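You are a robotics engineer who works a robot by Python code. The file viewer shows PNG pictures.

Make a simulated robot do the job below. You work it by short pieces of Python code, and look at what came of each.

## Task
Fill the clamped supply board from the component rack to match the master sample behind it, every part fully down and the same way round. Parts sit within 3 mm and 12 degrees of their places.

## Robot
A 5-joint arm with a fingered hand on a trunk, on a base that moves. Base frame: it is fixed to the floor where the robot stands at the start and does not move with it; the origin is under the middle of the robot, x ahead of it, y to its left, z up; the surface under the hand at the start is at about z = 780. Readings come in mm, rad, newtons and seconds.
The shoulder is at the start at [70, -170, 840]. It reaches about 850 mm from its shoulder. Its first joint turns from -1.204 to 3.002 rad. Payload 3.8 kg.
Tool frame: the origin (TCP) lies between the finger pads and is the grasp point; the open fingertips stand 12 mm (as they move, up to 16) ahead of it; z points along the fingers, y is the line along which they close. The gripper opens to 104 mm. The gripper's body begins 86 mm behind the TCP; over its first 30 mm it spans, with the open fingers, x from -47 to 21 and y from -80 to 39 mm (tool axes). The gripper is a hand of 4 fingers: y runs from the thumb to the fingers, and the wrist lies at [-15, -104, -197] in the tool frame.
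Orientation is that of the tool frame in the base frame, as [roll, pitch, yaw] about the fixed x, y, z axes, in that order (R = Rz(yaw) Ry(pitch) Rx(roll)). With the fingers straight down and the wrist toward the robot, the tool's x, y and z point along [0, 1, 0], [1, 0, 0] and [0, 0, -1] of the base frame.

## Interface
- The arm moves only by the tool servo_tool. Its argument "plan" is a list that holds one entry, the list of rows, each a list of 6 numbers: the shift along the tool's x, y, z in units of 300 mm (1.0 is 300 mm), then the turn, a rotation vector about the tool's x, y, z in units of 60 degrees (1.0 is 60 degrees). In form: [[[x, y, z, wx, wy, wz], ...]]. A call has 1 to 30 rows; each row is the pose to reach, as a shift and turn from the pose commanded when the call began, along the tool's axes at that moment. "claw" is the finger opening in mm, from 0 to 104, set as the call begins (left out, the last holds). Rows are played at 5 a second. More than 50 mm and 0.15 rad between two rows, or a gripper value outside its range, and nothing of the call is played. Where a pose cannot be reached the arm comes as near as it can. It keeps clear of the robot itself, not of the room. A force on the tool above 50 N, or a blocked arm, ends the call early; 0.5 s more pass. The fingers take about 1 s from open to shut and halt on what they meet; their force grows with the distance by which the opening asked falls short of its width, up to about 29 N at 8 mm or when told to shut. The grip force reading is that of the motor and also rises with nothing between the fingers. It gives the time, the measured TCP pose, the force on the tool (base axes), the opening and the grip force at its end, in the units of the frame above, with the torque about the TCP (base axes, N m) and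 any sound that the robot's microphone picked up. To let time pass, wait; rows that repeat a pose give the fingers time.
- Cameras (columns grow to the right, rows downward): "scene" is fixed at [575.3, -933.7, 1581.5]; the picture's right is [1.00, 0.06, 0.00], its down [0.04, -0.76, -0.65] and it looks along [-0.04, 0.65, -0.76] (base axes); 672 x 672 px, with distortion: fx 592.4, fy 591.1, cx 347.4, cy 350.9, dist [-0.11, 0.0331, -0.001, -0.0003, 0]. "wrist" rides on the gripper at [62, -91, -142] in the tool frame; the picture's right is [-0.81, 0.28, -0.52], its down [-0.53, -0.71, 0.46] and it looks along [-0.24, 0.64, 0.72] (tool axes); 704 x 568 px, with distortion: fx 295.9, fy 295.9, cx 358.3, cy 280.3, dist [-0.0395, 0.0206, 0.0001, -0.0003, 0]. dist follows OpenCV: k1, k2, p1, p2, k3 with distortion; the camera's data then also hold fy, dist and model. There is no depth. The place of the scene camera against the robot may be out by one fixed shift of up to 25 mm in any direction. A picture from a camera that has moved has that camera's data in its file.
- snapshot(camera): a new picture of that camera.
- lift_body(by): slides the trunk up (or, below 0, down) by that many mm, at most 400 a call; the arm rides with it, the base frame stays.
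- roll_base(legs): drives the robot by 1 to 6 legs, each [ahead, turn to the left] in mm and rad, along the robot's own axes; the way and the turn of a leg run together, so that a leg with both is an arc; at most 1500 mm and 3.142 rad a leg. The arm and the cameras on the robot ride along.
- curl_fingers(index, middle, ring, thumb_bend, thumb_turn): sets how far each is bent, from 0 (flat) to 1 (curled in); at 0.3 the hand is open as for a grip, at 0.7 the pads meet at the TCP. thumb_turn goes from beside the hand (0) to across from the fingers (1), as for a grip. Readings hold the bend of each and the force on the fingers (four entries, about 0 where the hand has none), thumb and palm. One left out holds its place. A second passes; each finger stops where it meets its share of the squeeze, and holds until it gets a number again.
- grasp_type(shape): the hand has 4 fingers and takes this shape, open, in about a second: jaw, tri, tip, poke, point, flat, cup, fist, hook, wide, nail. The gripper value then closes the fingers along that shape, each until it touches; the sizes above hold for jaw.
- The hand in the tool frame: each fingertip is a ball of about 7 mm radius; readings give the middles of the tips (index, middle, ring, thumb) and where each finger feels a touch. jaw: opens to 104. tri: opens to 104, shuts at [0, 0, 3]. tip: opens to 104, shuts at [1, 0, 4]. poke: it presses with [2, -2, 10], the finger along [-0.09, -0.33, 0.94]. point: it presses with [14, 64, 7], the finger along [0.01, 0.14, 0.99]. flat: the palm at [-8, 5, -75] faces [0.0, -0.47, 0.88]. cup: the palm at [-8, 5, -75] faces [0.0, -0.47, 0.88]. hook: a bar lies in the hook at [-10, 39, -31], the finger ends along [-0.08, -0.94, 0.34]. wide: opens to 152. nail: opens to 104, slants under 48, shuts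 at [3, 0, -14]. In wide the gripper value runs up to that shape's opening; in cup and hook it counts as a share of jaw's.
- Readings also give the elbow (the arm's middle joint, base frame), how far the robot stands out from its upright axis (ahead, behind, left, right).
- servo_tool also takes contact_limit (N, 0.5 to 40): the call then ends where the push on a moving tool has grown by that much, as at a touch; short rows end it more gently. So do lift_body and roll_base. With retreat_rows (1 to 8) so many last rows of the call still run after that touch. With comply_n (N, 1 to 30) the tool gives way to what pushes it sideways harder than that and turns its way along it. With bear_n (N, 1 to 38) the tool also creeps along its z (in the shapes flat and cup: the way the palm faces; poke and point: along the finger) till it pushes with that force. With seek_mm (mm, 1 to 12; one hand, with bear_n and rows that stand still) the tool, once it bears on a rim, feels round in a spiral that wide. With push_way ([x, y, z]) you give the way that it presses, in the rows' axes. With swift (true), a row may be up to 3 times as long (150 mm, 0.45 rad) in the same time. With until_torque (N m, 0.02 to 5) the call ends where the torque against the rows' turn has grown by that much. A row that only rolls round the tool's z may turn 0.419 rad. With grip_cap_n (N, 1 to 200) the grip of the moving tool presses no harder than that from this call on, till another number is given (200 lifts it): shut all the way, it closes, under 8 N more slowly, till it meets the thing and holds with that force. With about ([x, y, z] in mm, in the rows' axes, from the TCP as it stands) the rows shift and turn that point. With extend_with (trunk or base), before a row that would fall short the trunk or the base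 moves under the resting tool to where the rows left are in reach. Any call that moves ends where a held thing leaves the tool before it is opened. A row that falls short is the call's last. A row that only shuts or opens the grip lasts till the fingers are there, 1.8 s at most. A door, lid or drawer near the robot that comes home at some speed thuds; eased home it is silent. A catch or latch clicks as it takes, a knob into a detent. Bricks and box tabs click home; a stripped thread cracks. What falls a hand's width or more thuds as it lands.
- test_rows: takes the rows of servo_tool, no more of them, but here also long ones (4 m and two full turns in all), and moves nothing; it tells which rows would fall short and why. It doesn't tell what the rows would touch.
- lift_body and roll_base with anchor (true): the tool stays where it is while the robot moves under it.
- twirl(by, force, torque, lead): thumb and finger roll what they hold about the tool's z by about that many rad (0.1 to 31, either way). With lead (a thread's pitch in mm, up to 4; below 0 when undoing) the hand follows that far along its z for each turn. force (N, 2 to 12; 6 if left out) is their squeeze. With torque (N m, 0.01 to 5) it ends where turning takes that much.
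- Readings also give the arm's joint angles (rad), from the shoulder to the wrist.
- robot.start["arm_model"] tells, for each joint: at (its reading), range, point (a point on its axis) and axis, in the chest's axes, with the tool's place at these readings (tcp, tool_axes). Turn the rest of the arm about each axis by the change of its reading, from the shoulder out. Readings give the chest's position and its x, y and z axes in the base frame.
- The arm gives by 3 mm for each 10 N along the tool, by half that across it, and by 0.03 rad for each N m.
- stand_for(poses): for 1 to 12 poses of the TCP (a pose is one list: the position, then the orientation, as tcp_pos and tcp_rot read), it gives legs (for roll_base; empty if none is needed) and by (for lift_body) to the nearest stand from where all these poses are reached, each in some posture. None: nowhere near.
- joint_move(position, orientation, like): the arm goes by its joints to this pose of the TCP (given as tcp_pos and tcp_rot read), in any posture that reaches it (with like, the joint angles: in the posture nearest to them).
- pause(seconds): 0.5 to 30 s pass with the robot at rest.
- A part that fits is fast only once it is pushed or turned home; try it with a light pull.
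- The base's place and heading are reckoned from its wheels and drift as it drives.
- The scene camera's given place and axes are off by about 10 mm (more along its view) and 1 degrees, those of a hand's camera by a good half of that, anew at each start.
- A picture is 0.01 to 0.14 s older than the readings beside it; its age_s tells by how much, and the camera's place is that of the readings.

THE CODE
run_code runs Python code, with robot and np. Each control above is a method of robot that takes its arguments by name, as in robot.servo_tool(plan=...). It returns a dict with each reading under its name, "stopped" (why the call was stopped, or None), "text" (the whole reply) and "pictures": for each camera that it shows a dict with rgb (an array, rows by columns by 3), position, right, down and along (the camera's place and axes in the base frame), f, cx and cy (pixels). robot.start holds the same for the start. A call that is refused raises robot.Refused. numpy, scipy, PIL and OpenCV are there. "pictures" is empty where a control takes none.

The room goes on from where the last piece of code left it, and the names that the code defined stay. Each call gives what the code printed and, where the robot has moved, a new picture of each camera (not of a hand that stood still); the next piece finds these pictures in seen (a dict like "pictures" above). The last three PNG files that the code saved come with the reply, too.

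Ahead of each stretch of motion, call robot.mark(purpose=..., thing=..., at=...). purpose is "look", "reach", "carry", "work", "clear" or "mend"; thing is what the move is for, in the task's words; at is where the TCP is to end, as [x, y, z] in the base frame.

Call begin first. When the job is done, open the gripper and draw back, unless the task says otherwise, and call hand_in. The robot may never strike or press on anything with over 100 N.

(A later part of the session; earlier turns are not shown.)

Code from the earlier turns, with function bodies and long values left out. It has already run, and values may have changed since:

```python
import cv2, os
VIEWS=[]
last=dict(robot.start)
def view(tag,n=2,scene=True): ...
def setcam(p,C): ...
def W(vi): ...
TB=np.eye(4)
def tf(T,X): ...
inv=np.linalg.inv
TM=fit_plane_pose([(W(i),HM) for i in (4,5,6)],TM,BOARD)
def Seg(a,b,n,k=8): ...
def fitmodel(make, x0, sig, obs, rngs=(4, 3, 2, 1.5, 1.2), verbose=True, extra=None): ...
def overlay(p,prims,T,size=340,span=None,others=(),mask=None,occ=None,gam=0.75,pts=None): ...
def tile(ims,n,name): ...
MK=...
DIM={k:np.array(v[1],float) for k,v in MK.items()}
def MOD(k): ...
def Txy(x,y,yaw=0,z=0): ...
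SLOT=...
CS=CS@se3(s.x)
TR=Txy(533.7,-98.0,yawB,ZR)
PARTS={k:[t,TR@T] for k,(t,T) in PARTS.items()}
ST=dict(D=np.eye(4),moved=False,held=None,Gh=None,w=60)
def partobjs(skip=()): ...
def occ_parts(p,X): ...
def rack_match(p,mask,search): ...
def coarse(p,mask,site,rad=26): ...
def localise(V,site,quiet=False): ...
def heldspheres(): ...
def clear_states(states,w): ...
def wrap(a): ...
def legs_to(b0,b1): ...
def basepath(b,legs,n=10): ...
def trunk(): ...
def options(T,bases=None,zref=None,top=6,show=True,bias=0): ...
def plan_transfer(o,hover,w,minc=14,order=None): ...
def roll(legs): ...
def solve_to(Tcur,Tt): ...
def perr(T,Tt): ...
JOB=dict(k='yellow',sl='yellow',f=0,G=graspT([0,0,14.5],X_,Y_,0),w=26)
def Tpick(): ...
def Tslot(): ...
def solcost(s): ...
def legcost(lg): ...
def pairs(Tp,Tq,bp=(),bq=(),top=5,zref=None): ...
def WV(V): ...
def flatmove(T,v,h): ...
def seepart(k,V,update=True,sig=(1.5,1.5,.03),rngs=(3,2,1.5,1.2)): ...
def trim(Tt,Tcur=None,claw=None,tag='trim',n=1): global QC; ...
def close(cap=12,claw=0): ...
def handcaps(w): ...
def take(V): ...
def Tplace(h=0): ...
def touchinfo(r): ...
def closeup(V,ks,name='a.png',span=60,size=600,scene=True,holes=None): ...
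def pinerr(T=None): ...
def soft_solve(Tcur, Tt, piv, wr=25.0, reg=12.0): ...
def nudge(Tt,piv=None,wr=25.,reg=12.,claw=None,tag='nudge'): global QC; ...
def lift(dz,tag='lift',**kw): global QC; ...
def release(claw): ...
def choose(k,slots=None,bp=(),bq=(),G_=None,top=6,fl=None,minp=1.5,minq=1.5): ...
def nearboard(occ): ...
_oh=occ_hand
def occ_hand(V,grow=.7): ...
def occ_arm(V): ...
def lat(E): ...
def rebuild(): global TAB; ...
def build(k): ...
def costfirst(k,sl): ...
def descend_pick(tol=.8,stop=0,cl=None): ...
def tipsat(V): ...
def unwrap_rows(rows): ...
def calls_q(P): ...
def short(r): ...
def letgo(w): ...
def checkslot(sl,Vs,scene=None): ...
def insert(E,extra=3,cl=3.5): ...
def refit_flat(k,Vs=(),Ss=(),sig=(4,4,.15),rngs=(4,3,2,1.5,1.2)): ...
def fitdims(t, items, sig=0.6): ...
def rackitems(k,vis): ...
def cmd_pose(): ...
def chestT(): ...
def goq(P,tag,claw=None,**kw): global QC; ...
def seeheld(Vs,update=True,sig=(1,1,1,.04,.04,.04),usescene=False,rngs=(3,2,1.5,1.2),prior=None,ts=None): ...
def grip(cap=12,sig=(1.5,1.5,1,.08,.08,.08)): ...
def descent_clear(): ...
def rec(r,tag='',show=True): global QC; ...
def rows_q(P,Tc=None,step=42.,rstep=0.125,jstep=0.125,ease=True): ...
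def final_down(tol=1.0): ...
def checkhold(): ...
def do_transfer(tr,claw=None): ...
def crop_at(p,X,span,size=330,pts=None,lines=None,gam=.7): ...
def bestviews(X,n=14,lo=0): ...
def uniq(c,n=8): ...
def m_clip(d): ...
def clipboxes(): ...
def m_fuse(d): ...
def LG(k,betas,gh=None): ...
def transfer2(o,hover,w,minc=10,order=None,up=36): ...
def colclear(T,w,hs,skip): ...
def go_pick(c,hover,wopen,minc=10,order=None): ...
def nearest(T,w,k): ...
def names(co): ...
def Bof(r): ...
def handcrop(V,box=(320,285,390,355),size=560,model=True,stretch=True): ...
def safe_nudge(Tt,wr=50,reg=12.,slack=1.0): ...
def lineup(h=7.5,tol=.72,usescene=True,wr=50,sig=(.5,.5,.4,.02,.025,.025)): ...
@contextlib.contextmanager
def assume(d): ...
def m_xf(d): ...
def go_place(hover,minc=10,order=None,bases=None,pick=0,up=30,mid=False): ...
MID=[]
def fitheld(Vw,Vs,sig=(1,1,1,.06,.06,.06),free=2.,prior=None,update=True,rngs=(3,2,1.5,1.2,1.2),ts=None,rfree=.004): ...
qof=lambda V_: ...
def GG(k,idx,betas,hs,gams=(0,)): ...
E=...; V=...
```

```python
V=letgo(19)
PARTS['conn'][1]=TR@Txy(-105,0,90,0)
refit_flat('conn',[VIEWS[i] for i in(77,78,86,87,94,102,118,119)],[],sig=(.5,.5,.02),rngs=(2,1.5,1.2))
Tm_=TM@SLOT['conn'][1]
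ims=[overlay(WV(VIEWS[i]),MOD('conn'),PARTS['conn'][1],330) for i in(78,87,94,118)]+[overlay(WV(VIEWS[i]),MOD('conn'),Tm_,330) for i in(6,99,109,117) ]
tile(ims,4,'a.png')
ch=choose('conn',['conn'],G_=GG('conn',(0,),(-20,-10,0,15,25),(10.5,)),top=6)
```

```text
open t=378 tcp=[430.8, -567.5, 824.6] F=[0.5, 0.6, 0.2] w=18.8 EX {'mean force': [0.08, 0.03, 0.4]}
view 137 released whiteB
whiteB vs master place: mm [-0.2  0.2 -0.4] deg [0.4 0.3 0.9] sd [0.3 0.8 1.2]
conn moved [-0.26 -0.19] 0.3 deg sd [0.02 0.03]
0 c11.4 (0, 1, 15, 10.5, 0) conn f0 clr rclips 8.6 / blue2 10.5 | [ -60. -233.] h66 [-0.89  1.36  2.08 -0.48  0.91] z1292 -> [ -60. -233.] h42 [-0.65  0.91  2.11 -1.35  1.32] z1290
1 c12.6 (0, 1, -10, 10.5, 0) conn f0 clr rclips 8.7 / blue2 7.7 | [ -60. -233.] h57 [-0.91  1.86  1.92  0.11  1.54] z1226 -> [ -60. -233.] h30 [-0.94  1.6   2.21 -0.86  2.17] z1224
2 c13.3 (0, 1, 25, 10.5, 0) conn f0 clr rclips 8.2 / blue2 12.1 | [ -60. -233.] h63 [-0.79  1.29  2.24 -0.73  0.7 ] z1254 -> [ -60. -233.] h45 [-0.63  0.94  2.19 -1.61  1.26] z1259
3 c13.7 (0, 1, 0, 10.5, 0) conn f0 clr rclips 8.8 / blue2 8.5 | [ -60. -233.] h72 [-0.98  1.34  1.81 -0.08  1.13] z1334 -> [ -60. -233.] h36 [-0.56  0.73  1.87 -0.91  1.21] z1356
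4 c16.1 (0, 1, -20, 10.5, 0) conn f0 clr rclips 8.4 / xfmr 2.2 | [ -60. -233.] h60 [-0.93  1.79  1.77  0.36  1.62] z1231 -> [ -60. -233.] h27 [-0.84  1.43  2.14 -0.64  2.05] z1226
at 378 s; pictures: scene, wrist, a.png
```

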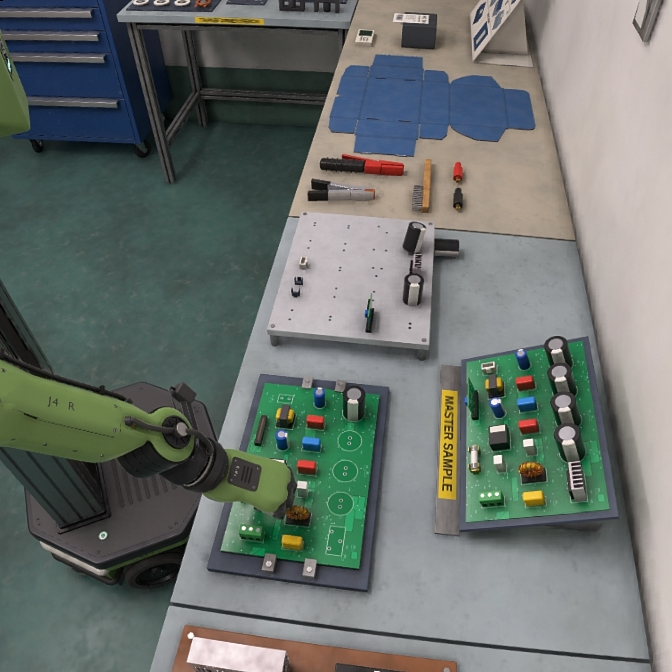

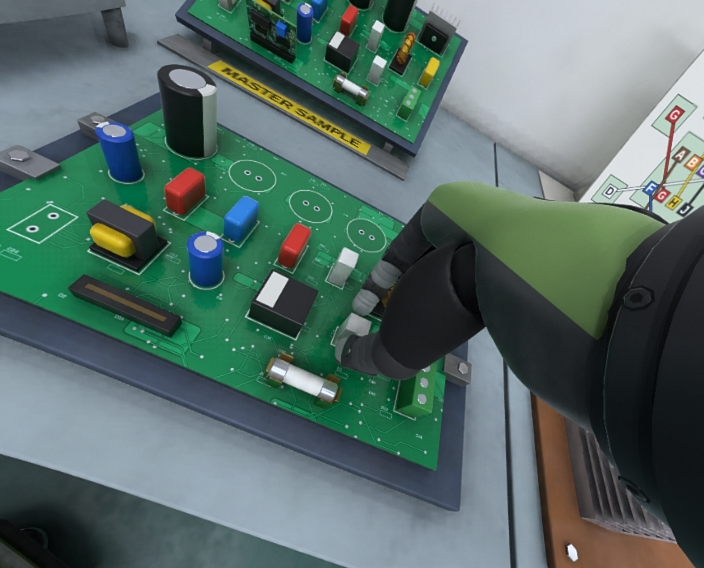

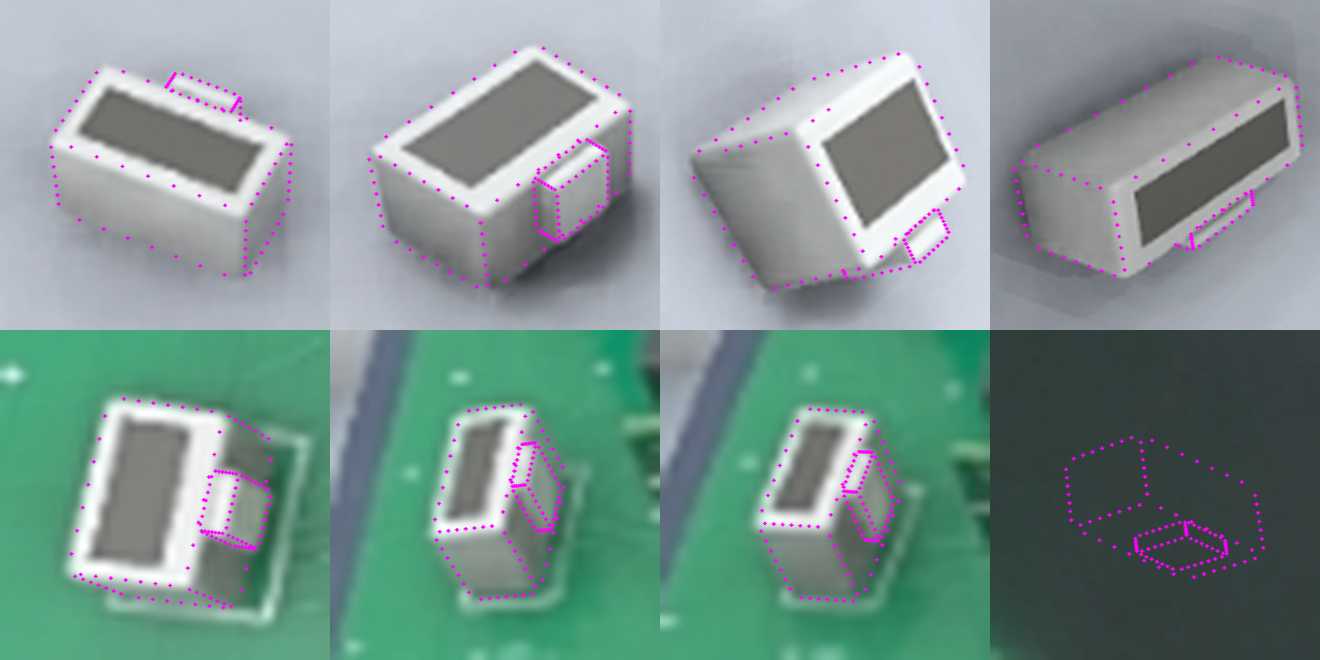

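```python
_conn0=MOD('conn')
def m_conn(d):
    x0,y0,y1,z=d
    return _conn0+[Seg([-x0,y0,z],[x0,y0,z],[0,0,1],10),Seg([-x0,y1,z],[x0,y1,z],[0,0,1],10),Seg([-x0,y0,z],[-x0,y1,z],[0,0,1],6),Seg([x0,y0,z],[x0,y1,z],[0,0,1],6)]
obs=[dict(p=WV(VIEWS[i]),occ=_oh(VIEWS[i],2)) for i in(77,78,86,87,94,102,118,119,128,129)]
x_,sd,_=fitmodel(lambda x:(m_conn(x),[PARTS['conn'][1]]*len(obs)),np.array([9,-2.8,4,14.3]),np.array([1,1,1,.3]),obs,(2.5,2,1.5,1.2)); print(x_,sd)
MK['conn']=(m_conn,)+tuple(MK['conn'][1:]); DIM['conn']=x_
V=go_pick(ch[0],36,34); checkslot('whiteB',[],[V]); seepart('conn',V,False); closeup(V,['conn'],span=60)
```

```text
n [124, 122, 149, 149, 122, 99, 109, 87, 118, 112] med px 0.28 inl 0.80
[ 8.97 -3.12  3.86 14.04] [0.03 0.03 0.02 0.03]
transfer: trunk +46 to 1382, hover 90, order ab, clear (29.3, 'toroid', 0) rows 10 max tcp z 931
   column {'table': 20.0, 'rack': 20.0}
lift t=379 tcp=[430.5, -566.5, 868.6] F=[0.7, 0.2, -0.1] w=18.8
arm t=382 tcp=[401.7, -424.7, 930.8] F=[0.6, -0.4, 0.6] w=32.9
roll t=384 tcp=[425.3, -97.4, 931.0] F=[0.3, 0.3, -0.5] w=32.9
lower t=385 tcp=[424.0, -96.7, 877.9] F=[0.2, -0.4, 1.0] w=32.9
view 138 hover conn
loc: rack 9 board 0 med 0.07 px; shift [-3.1  9.  -0.5] rot [ 0.03 -0.    0.86] tcp [427.8 -90.7 877.2]
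err mm [-0.22  1.45 36.92] deg [ 0.24 -0.02 -0.  ]
whiteB vs master place: mm [0.  0.5 0.1] deg [-1.1  0.1  1. ] sd [0.8 0.4 1.6]
conn seen off by [-0.1   0.04] -0.8 deg sd [0.07 0.08]
at 385 s; pictures: scene, wrist, a.png
```

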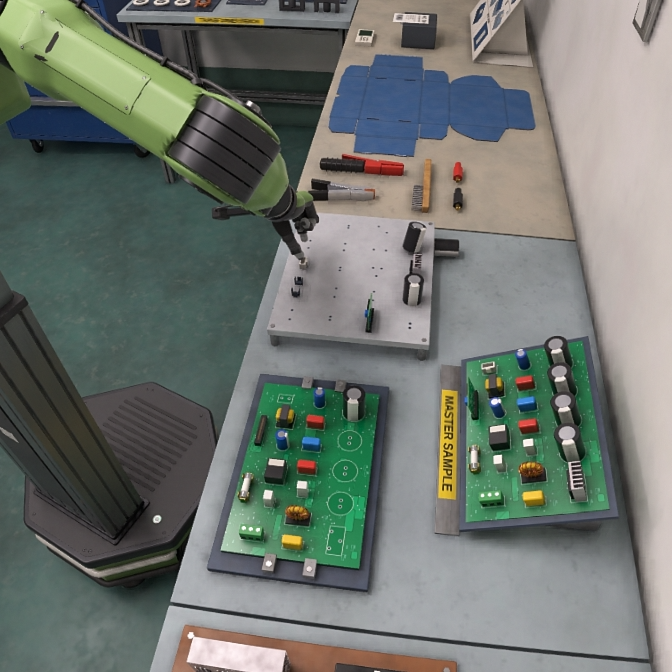

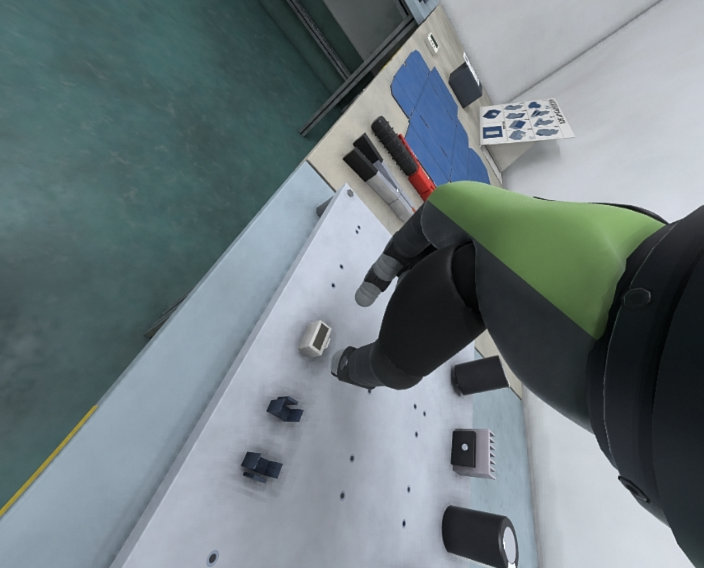

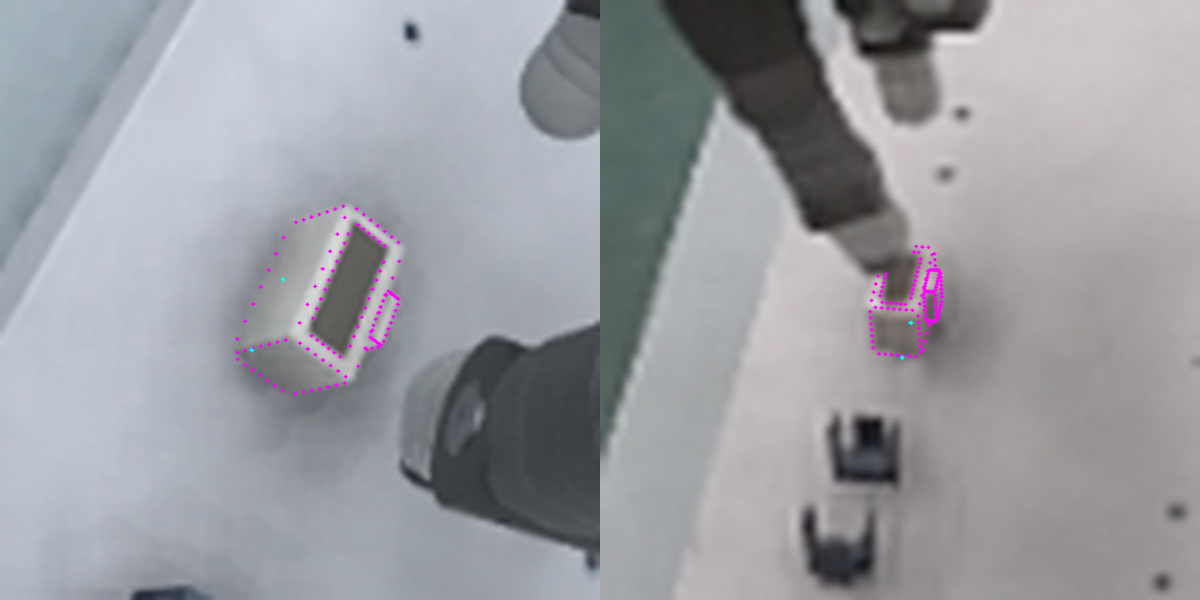

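```python
V=descend_pick(tol=2,stop=-.7,cl=3)
e=V['T'][:3,3]-Tpick()[:3,3]; JOB['ts']=2
if np.abs(e).max()<2.6 and not last['stopped']: V=grip(12)
closeup(V,['conn'],span=50)
```

```text
down t=388 tcp=[423.8, -96.3, 839.2] F=[0.4, 0.8, 0.9] w=34.0 STOPPED: the force on the tool changed by as much as was asked; the commanded p
view 139 at conn
loc: rack 7 board 0 med 0.04 px; shift [-0.3 -0.4 -0.4] rot [-0.   -0.01 -0.  ] tcp [427.5 -90.4 838.8]
err mm [-0.53  1.73 -1.41] deg [ 0.21  0.05 -0.01]
   tips in part frame [[25.5, 0.5, 9.4], [-23.6, 0.3, 8.9]] above rack [9.4 8.9] ff [0.0, 0.1, 0.1, 0.1, 1.5, 0.0]
at 388 s; pictures: scene, wrist, a.png
```

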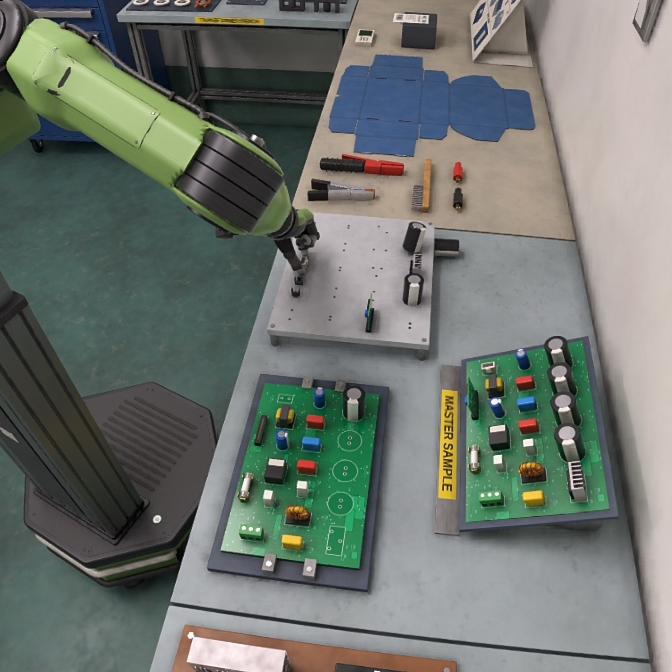

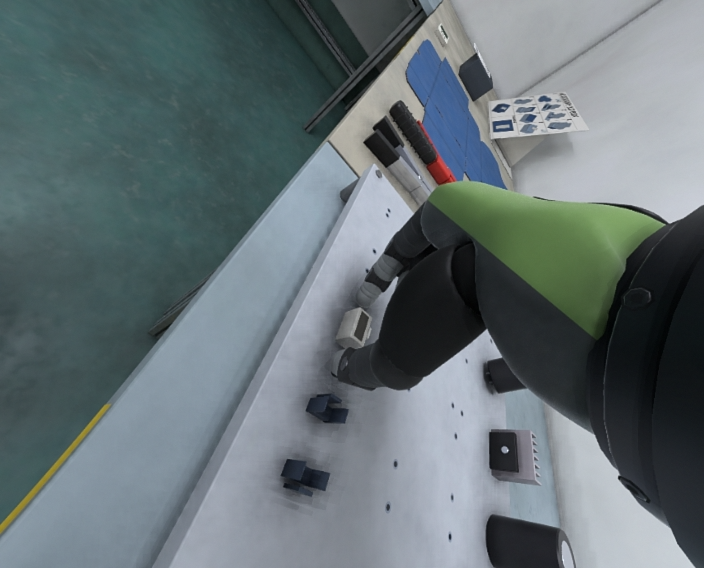

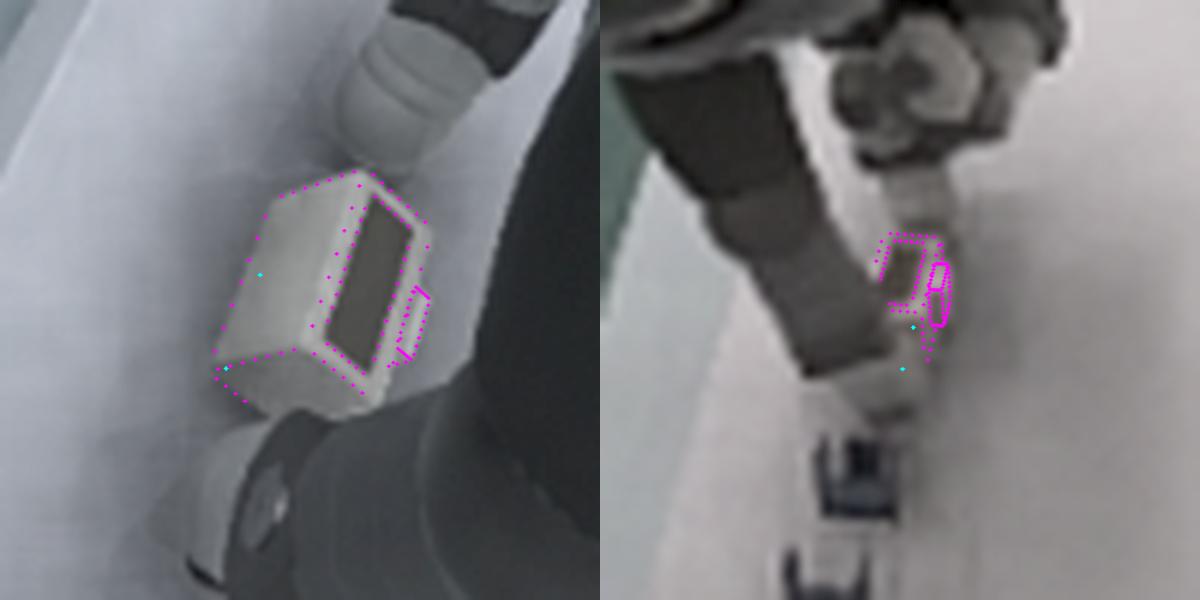

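```python
V=grip(12); closeup(V,['conn'],span=50)
```

```text
close t=389 tcp=[423.5, -95.8, 839.5] F=[1.1, -0.1, 3.3] w=18.8 EX {'mean force': [0.24, 0.13, 1.95]}
   tips [0.6, 17.4, 4.9] [-1.2, -17.6, 3.0] ff [2.3, 0.0, 0.1, 0.1, 1.7, 0.0] bend [0.61, 0.93, 0.95, 0.63, 1.0]
view 140 grip conn
   n [71, 80] med px 0.18 inl 0.93
   in hand moved [-0.21  1.21  0.07] [ 0.2  0.1 -0.3] sd [0.12 0.26 0.27] [1.9 0.7 0.9] gap [2.98 0.94]
   tips in part frame [[18.6, 1.0, 8.1], [-16.4, -0.1, 10.1]] above rack [ 8.1 10.2] ff [2.3, 0.0, 0.1, 0.1, 1.7, 0.0]
at 389 s; pictures: scene, wrist, a.png
```

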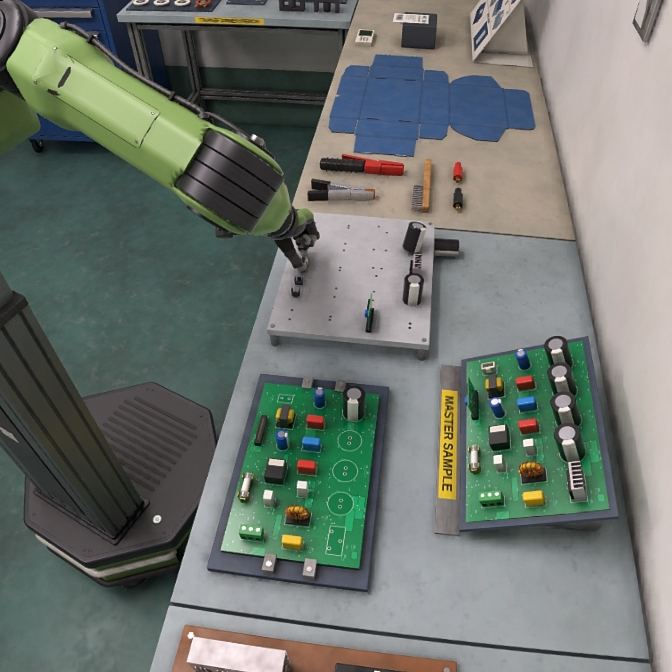

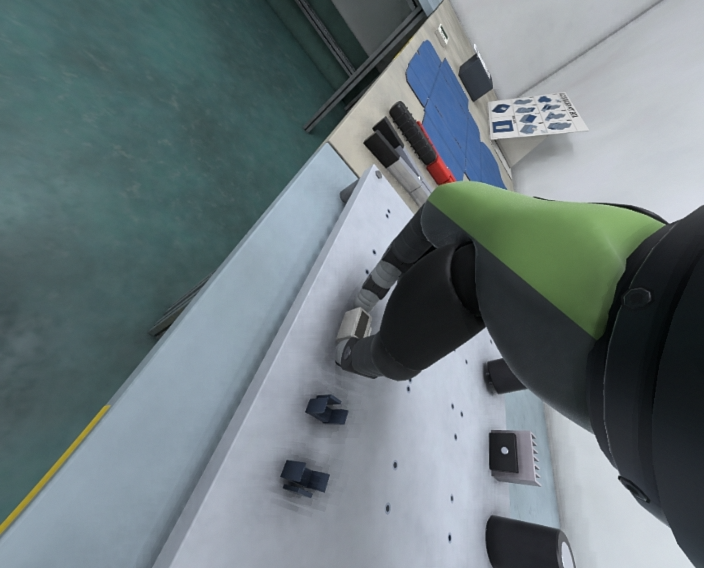

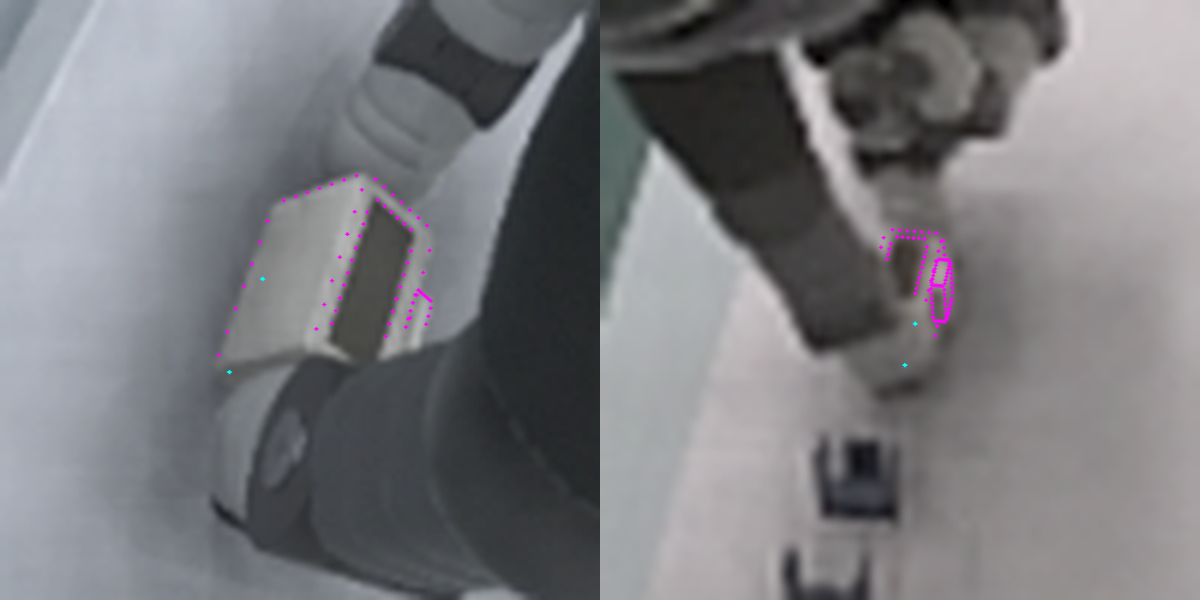

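```python
r=rec(robot.servo_tool(plan=[[[0]*6]*3],claw=0,grip_cap_n=12),'close'); print(r['fingertips'],r['finger forces'])
V=view('grip conn'); localise(V,'rack',True); seeheld([V],True,sig=(1,1,.6,.06,.06,.06),usescene=True); tipsat(V); closeup(V,['conn'],span=50)
```

```text
close t=390 tcp=[424.3, -95.8, 839.7] F=[1.5, -1.3, 5.1] w=15.1 EX {'mean force': [0.85, -0.03, 3.79]}
[[1.0, 13.8, 3.9], [-9.2, -3.2, -53.8], [-25.1, -6.6, -62.0], [0.5, -16.3, 3.3]] [17.4, 0.0, 0.0, 0.0, 12.4, 0.0]
view 141 grip conn
   n [55, 37] med px 0.10 inl 0.91
   in hand moved [ 0.79 -0.03 -0.19] [-0.2  0.5 -2.7] sd [0.13 0.29 0.3 ] [1.9 0.7 1. ] gap [-0.63 -0.39]
   tips in part frame [[15.0, 0.2, 9.1], [-15.1, 1.4, 9.3]] above rack [9.1 9.7] ff [17.4, 0.0, 0.0, 0.0, 12.4, 0.0]
at 390 s; pictures: scene, wrist, a.png
```

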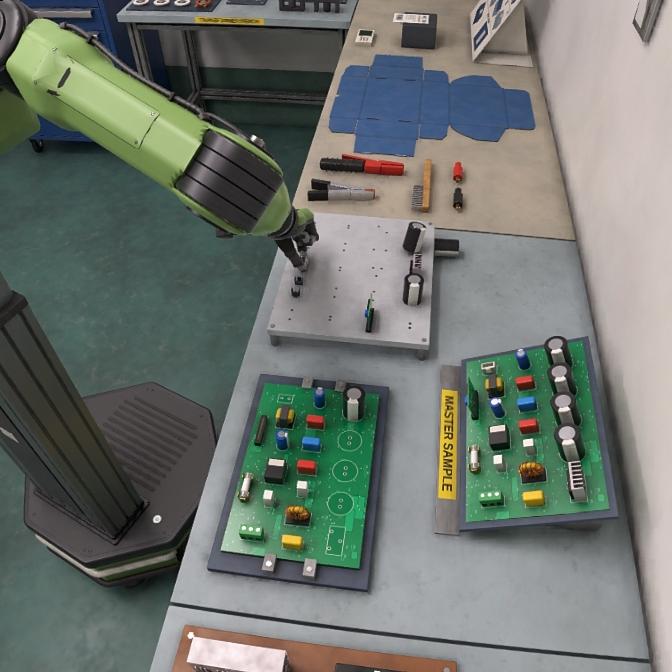

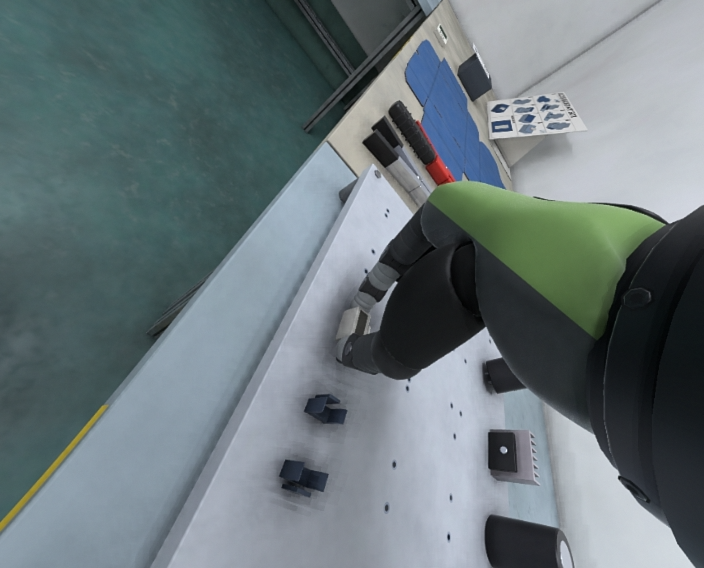

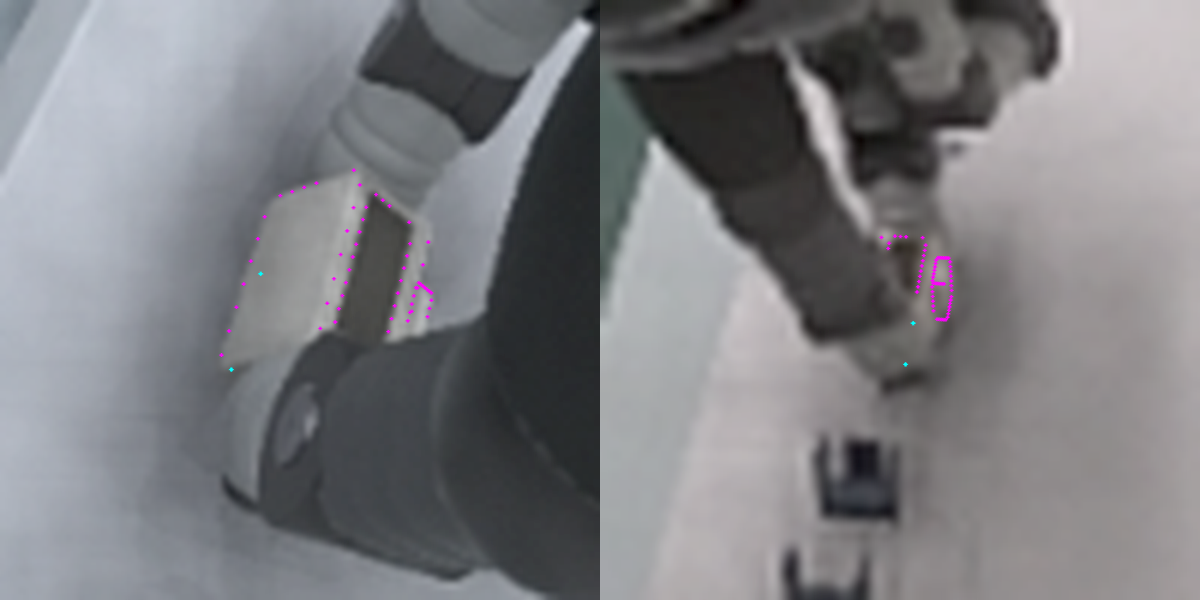

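```python
V=go_place(28,mid=True); seeheld([V],True,usescene=True,sig=(1.5,1.5,1.,.08,.08,.08)); E=pinerr(); closeup(V,['conn'],span=50,holes=True); print(last['fingertips'],last['finger forces'],last['touch']); descent_clear()
```

```text
0 c5.0 base [ -59. -234.] h45 q [-0.72  0.96  2.12 -1.4   1.47] z1287 dq0.074 dz17 [[0.0, -0.36]]
1 c5.1 base [ -59. -234.] h42 q [-0.63  0.91  2.15 -1.44  1.35] z1276 dq0.064 dz17 [[0.0, -0.42]]
transfer: trunk +30 to 1320, hover 33, order ba, clear (11.8, 'rclips', 2) rows 12 max tcp z 870
lift t=391 tcp=[424.0, -97.9, 868.7] F=[0.4, 0.8, 0.5] w=15.0
view 142 mid lifted
roll t=393 tcp=[440.5, -277.5, 869.3] F=[0.3, -0.6, -0.2] w=15.0
view 143 mid turned
arm t=396 tcp=[422.5, -383.6, 844.1] F=[-0.7, -0.2, -0.5] w=14.9
view 144 hover slot conn
loc: rack 3 board 42 med 0.12 px; shift [-1.  -5.3  0.1] rot [ 0.02  0.01 -0.42] tcp [ 430.6 -383.6  845.3]
   n [60, 68] med px 0.15 inl 0.91
   in hand moved [-0.53 -0.05  0.09] [-0.2 -0.3  2.4] sd [0.1  0.21 0.2 ] [1.7 0.7 0.9] gap [ 0.81 -0.42]
   pins off (slot frame) [[-3.1, 0.07, 32.14], [-3.11, -0.43, 32.27]] tilt/yaw [-0.4 -0.6 -2.4]
[[0.2, 15.2, 4.4], [-9.0, -1.8, -57.9], [-24.4, -5.0, -64.7], [0.5, -16.3, 3.3]] [6.2, 0.1, 0.0, 0.1, 6.1, 0.0] [[0.1, 9.7, 4.9], None, None, [-0.1, -12.3, 3.2]]
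   descent clearance {'blue2': 11.0}
at 396 s; pictures: scene, wrist, a.png
```

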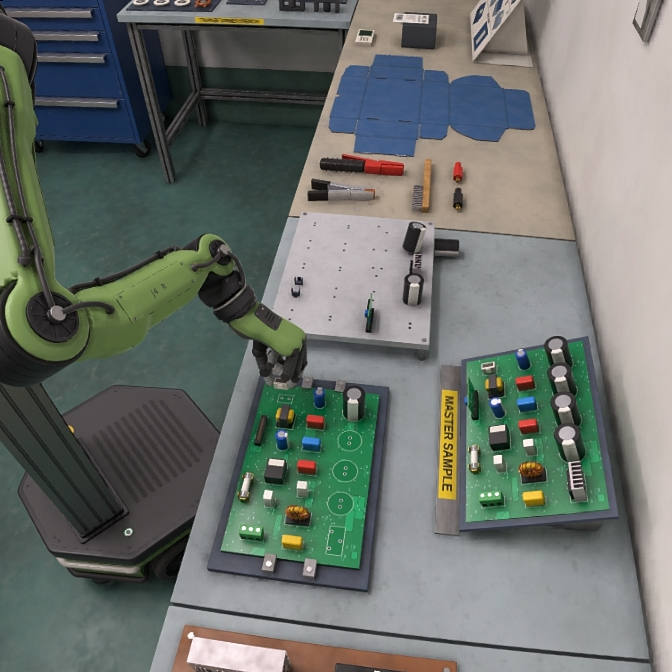

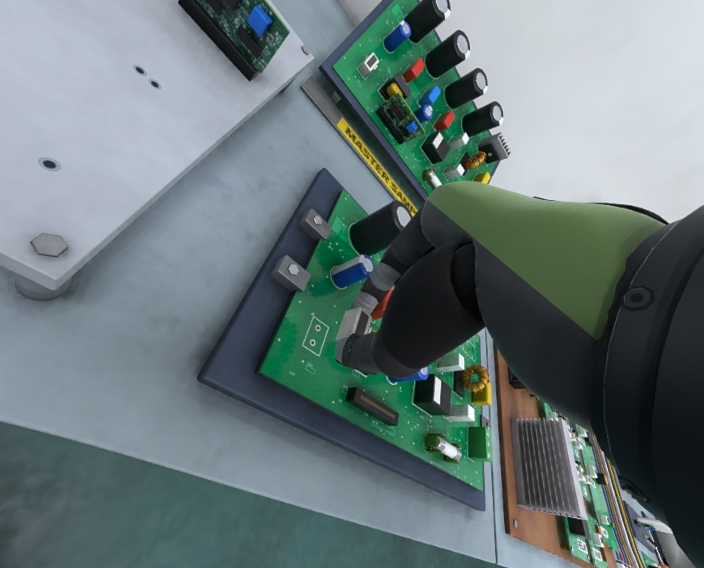

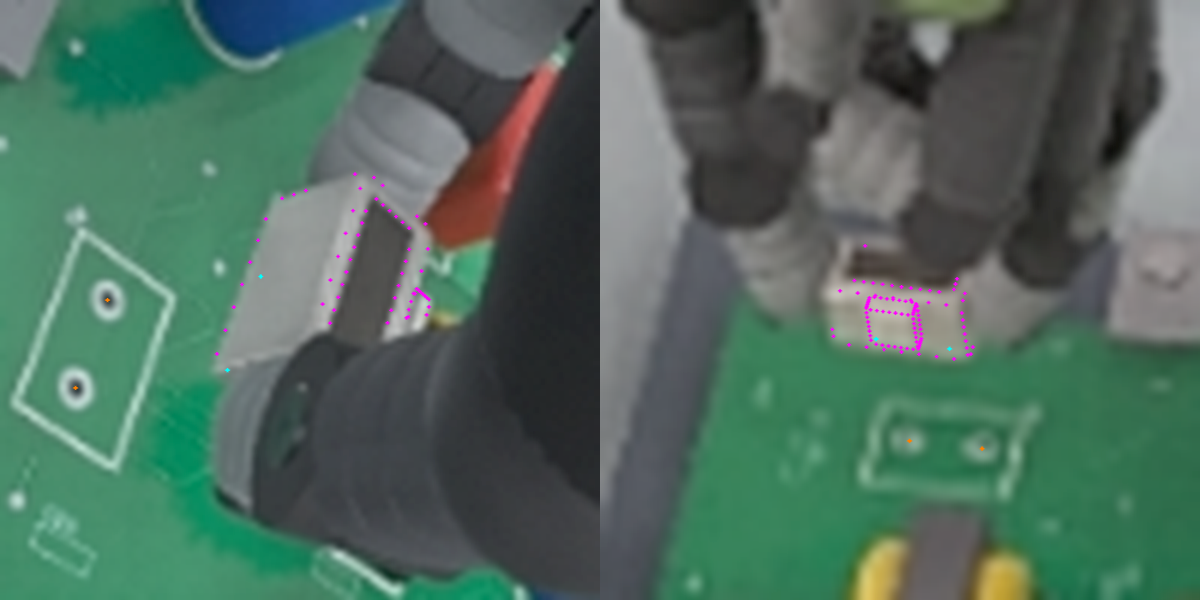

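```python
V,E=lineup()
if lat(E)<.8: V,E=insert(E,extra=2.5,cl=3.5)
closeup(V,['conn'],span=50,holes=True); print(last['fingertips'],last['finger forces'],last['touch'])
```

```text
descent clearance {'blue2': 11.0}
nudge dq [-10.2, 11.1, -15.8, 48.1, -16.1] got [-5.0, 8.0, -18.0, 46.0, -21.0] dz -21.2 F [1.0, -0.7, 1.2] 
down t=397 tcp=[425.1, -385.2, 821.6] F=[-0.2, -0.4, -0.7] w=12.9
view 145 over conn
loc: rack 3 board 36 med 0.15 px; shift [ 0.3  0.9 -0.6] rot [0.08 0.03 0.01] tcp [ 433.3 -383.4  821. ]
   n [67, 77] med px 0.17 inl 0.93
   in hand moved [0.09 0.27 0.13] [ 0.3 -0.2  0.9] sd [0.1  0.18 0.19] [1.  0.6 0.7] gap [ 1.25 -0.14]
   pins off (slot frame) [[-0.28, 0.29, 7.8], [-0.28, 0.04, 7.81]] tilt/yaw [-0.5 -0.1 -1.2]
insert t=398 tcp=[424.9, -384.8, 814.2] F=[0.2, -0.7, 0.1] w=12.0 STOPPED: the force on the tool changed by as much as was asked; the commanded p
view 146 in conn
   pins off (slot frame) [[0.7, 0.24, 0.51], [0.7, -0.02, 0.56]] tilt/yaw [-0.5 -0.2 -1.2]
   n [42, 69] med px 0.20 inl 0.91
   in hand moved [-0.3  -0.05  0.36] [ 0.3  0.  -0.7] sd [0.14 0.29 0.24] [1.7 1.  1.1] gap [-0.81 -0.19]
[[-0.1, 13.8, 4.9], [-9.0, -1.8, -57.9], [-24.4, -5.0, -64.7], [0.5, -16.3, 3.3]] [6.3, 0.0, 0.0, 0.1, 6.1, 0.0] [[-0.6, 10.9, 4.9], None, None, [0.0, -11.1, 4.5]]
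at 398 s; pictures: scene, wrist, a.png
```

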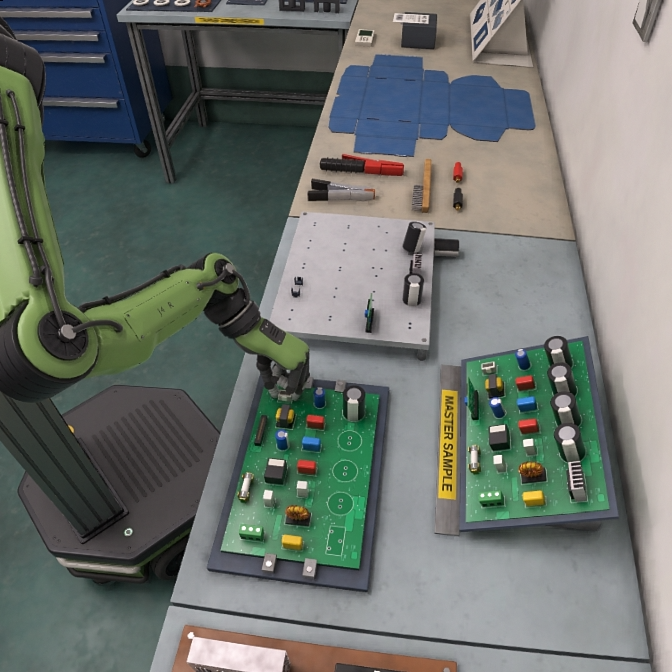

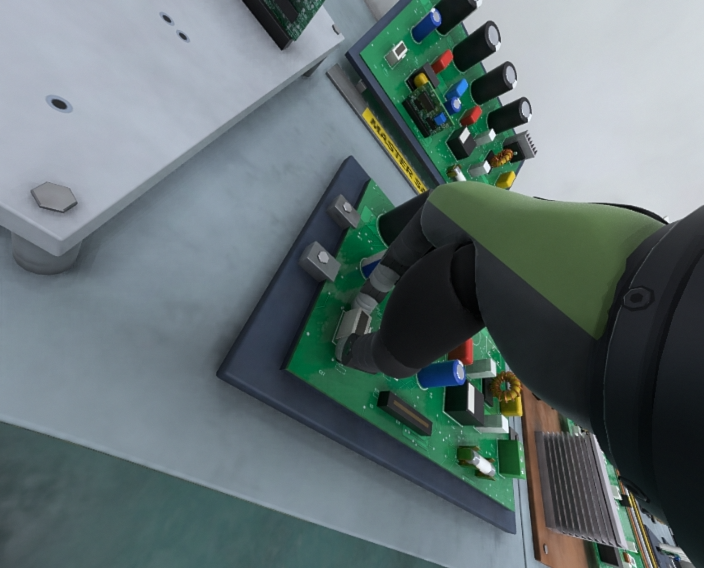

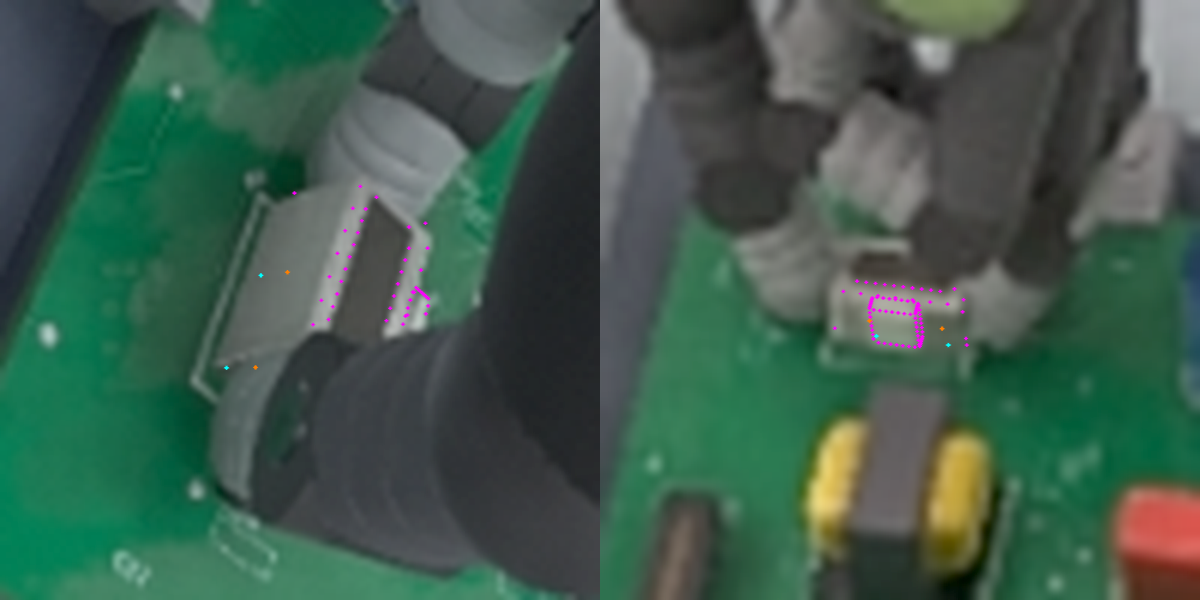

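```python
V=letgo(31)
Xc=tf(TR,[35,-130,24]); cc_=uniq(bestviews(Xc,12),8)
tile([crop_at(WV(VIEWS[i]),Xc,int(296*42/d),330) for d,i in cc_],4,'a.png')
Xs=tf(TB@SLOT['card'][1],[0,0,5]); cs_=uniq(bestviews(Xs,12),8)
tile([crop_at(WV(VIEWS[i]),Xs,int(296*38/d),330) for d,i in cs_],4,'b.png')
Xm=tf(TM@SLOT['card'][1],[0,0,22]); cm_=uniq(bestviews(Xm,12),4)
tile([crop_at(WV(VIEWS[i]),Xm,int(296*42/d),330) for d,i in cm_],4,'c.png'); print(cc_,cs_,cm_)
```

```text
open t=400 tcp=[425.1, -384.8, 814.0] F=[0.3, -0.1, 0.7] w=30.2 EX {'mean force': [-0.3, 0.09, 0.24]}
view 147 released conn
conn vs master place: mm [ 0.4  0.1 -0.1] deg [ 0.6 -0.  -1.3] sd [0.1 0.1 0.1]
[(149, 71), (149, 69), (150, 70), (162, 65), (163, 68), (167, 96), (168, 95), (183, 94), (187, 66), (213, 29), (213, 30), (222, 21)]
[(77, 75), (77, 74), (83, 73), (105, 64), (105, 63), (108, 60), (108, 61), (109, 62), (109, 59), (150, 58), (153, 31), (159, 100)]
[(329, 132), (332, 38), (333, 37), (333, 36), (337, 34), (337, 35), (338, 33), (361, 22), (365, 6), (365, 32), (369, 100), (369, 101)]
[(np.float64(149.7250806028389), 71), (np.float64(162.54170793011528), 65), (np.float64(167.98409084412722), 96), (np.float64(183.43228067850458), 94), (np.float64(187.84617361660463), 66), (np.float64(213.09479038256708), 29), (np.float64(222.73714221835078), 21), (np.float64(222.81781510846557), 28)] [(np.float64(77.33718731282538), 75), (np.float64(105.26485818691363), 64), (np.float64(150.53793479224046), 58), (np.float64(153.39570452291343), 31), (np.float64(159.8830294486707), 100), (np.float64(166.30738398932826), 116), (np.float64(184.6527125373108), 93), (np.float64(188.69325559901785), 97)] [(np.float64(329.8975669282921), 132), (np.float64(332.57573333844005), 38), (np.float64(361.0627110901271), 22), (np.float64(365.66761538773545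), 6)]
at 400 s; pictures: scene, wrist, a.png, b.png, c.png
```

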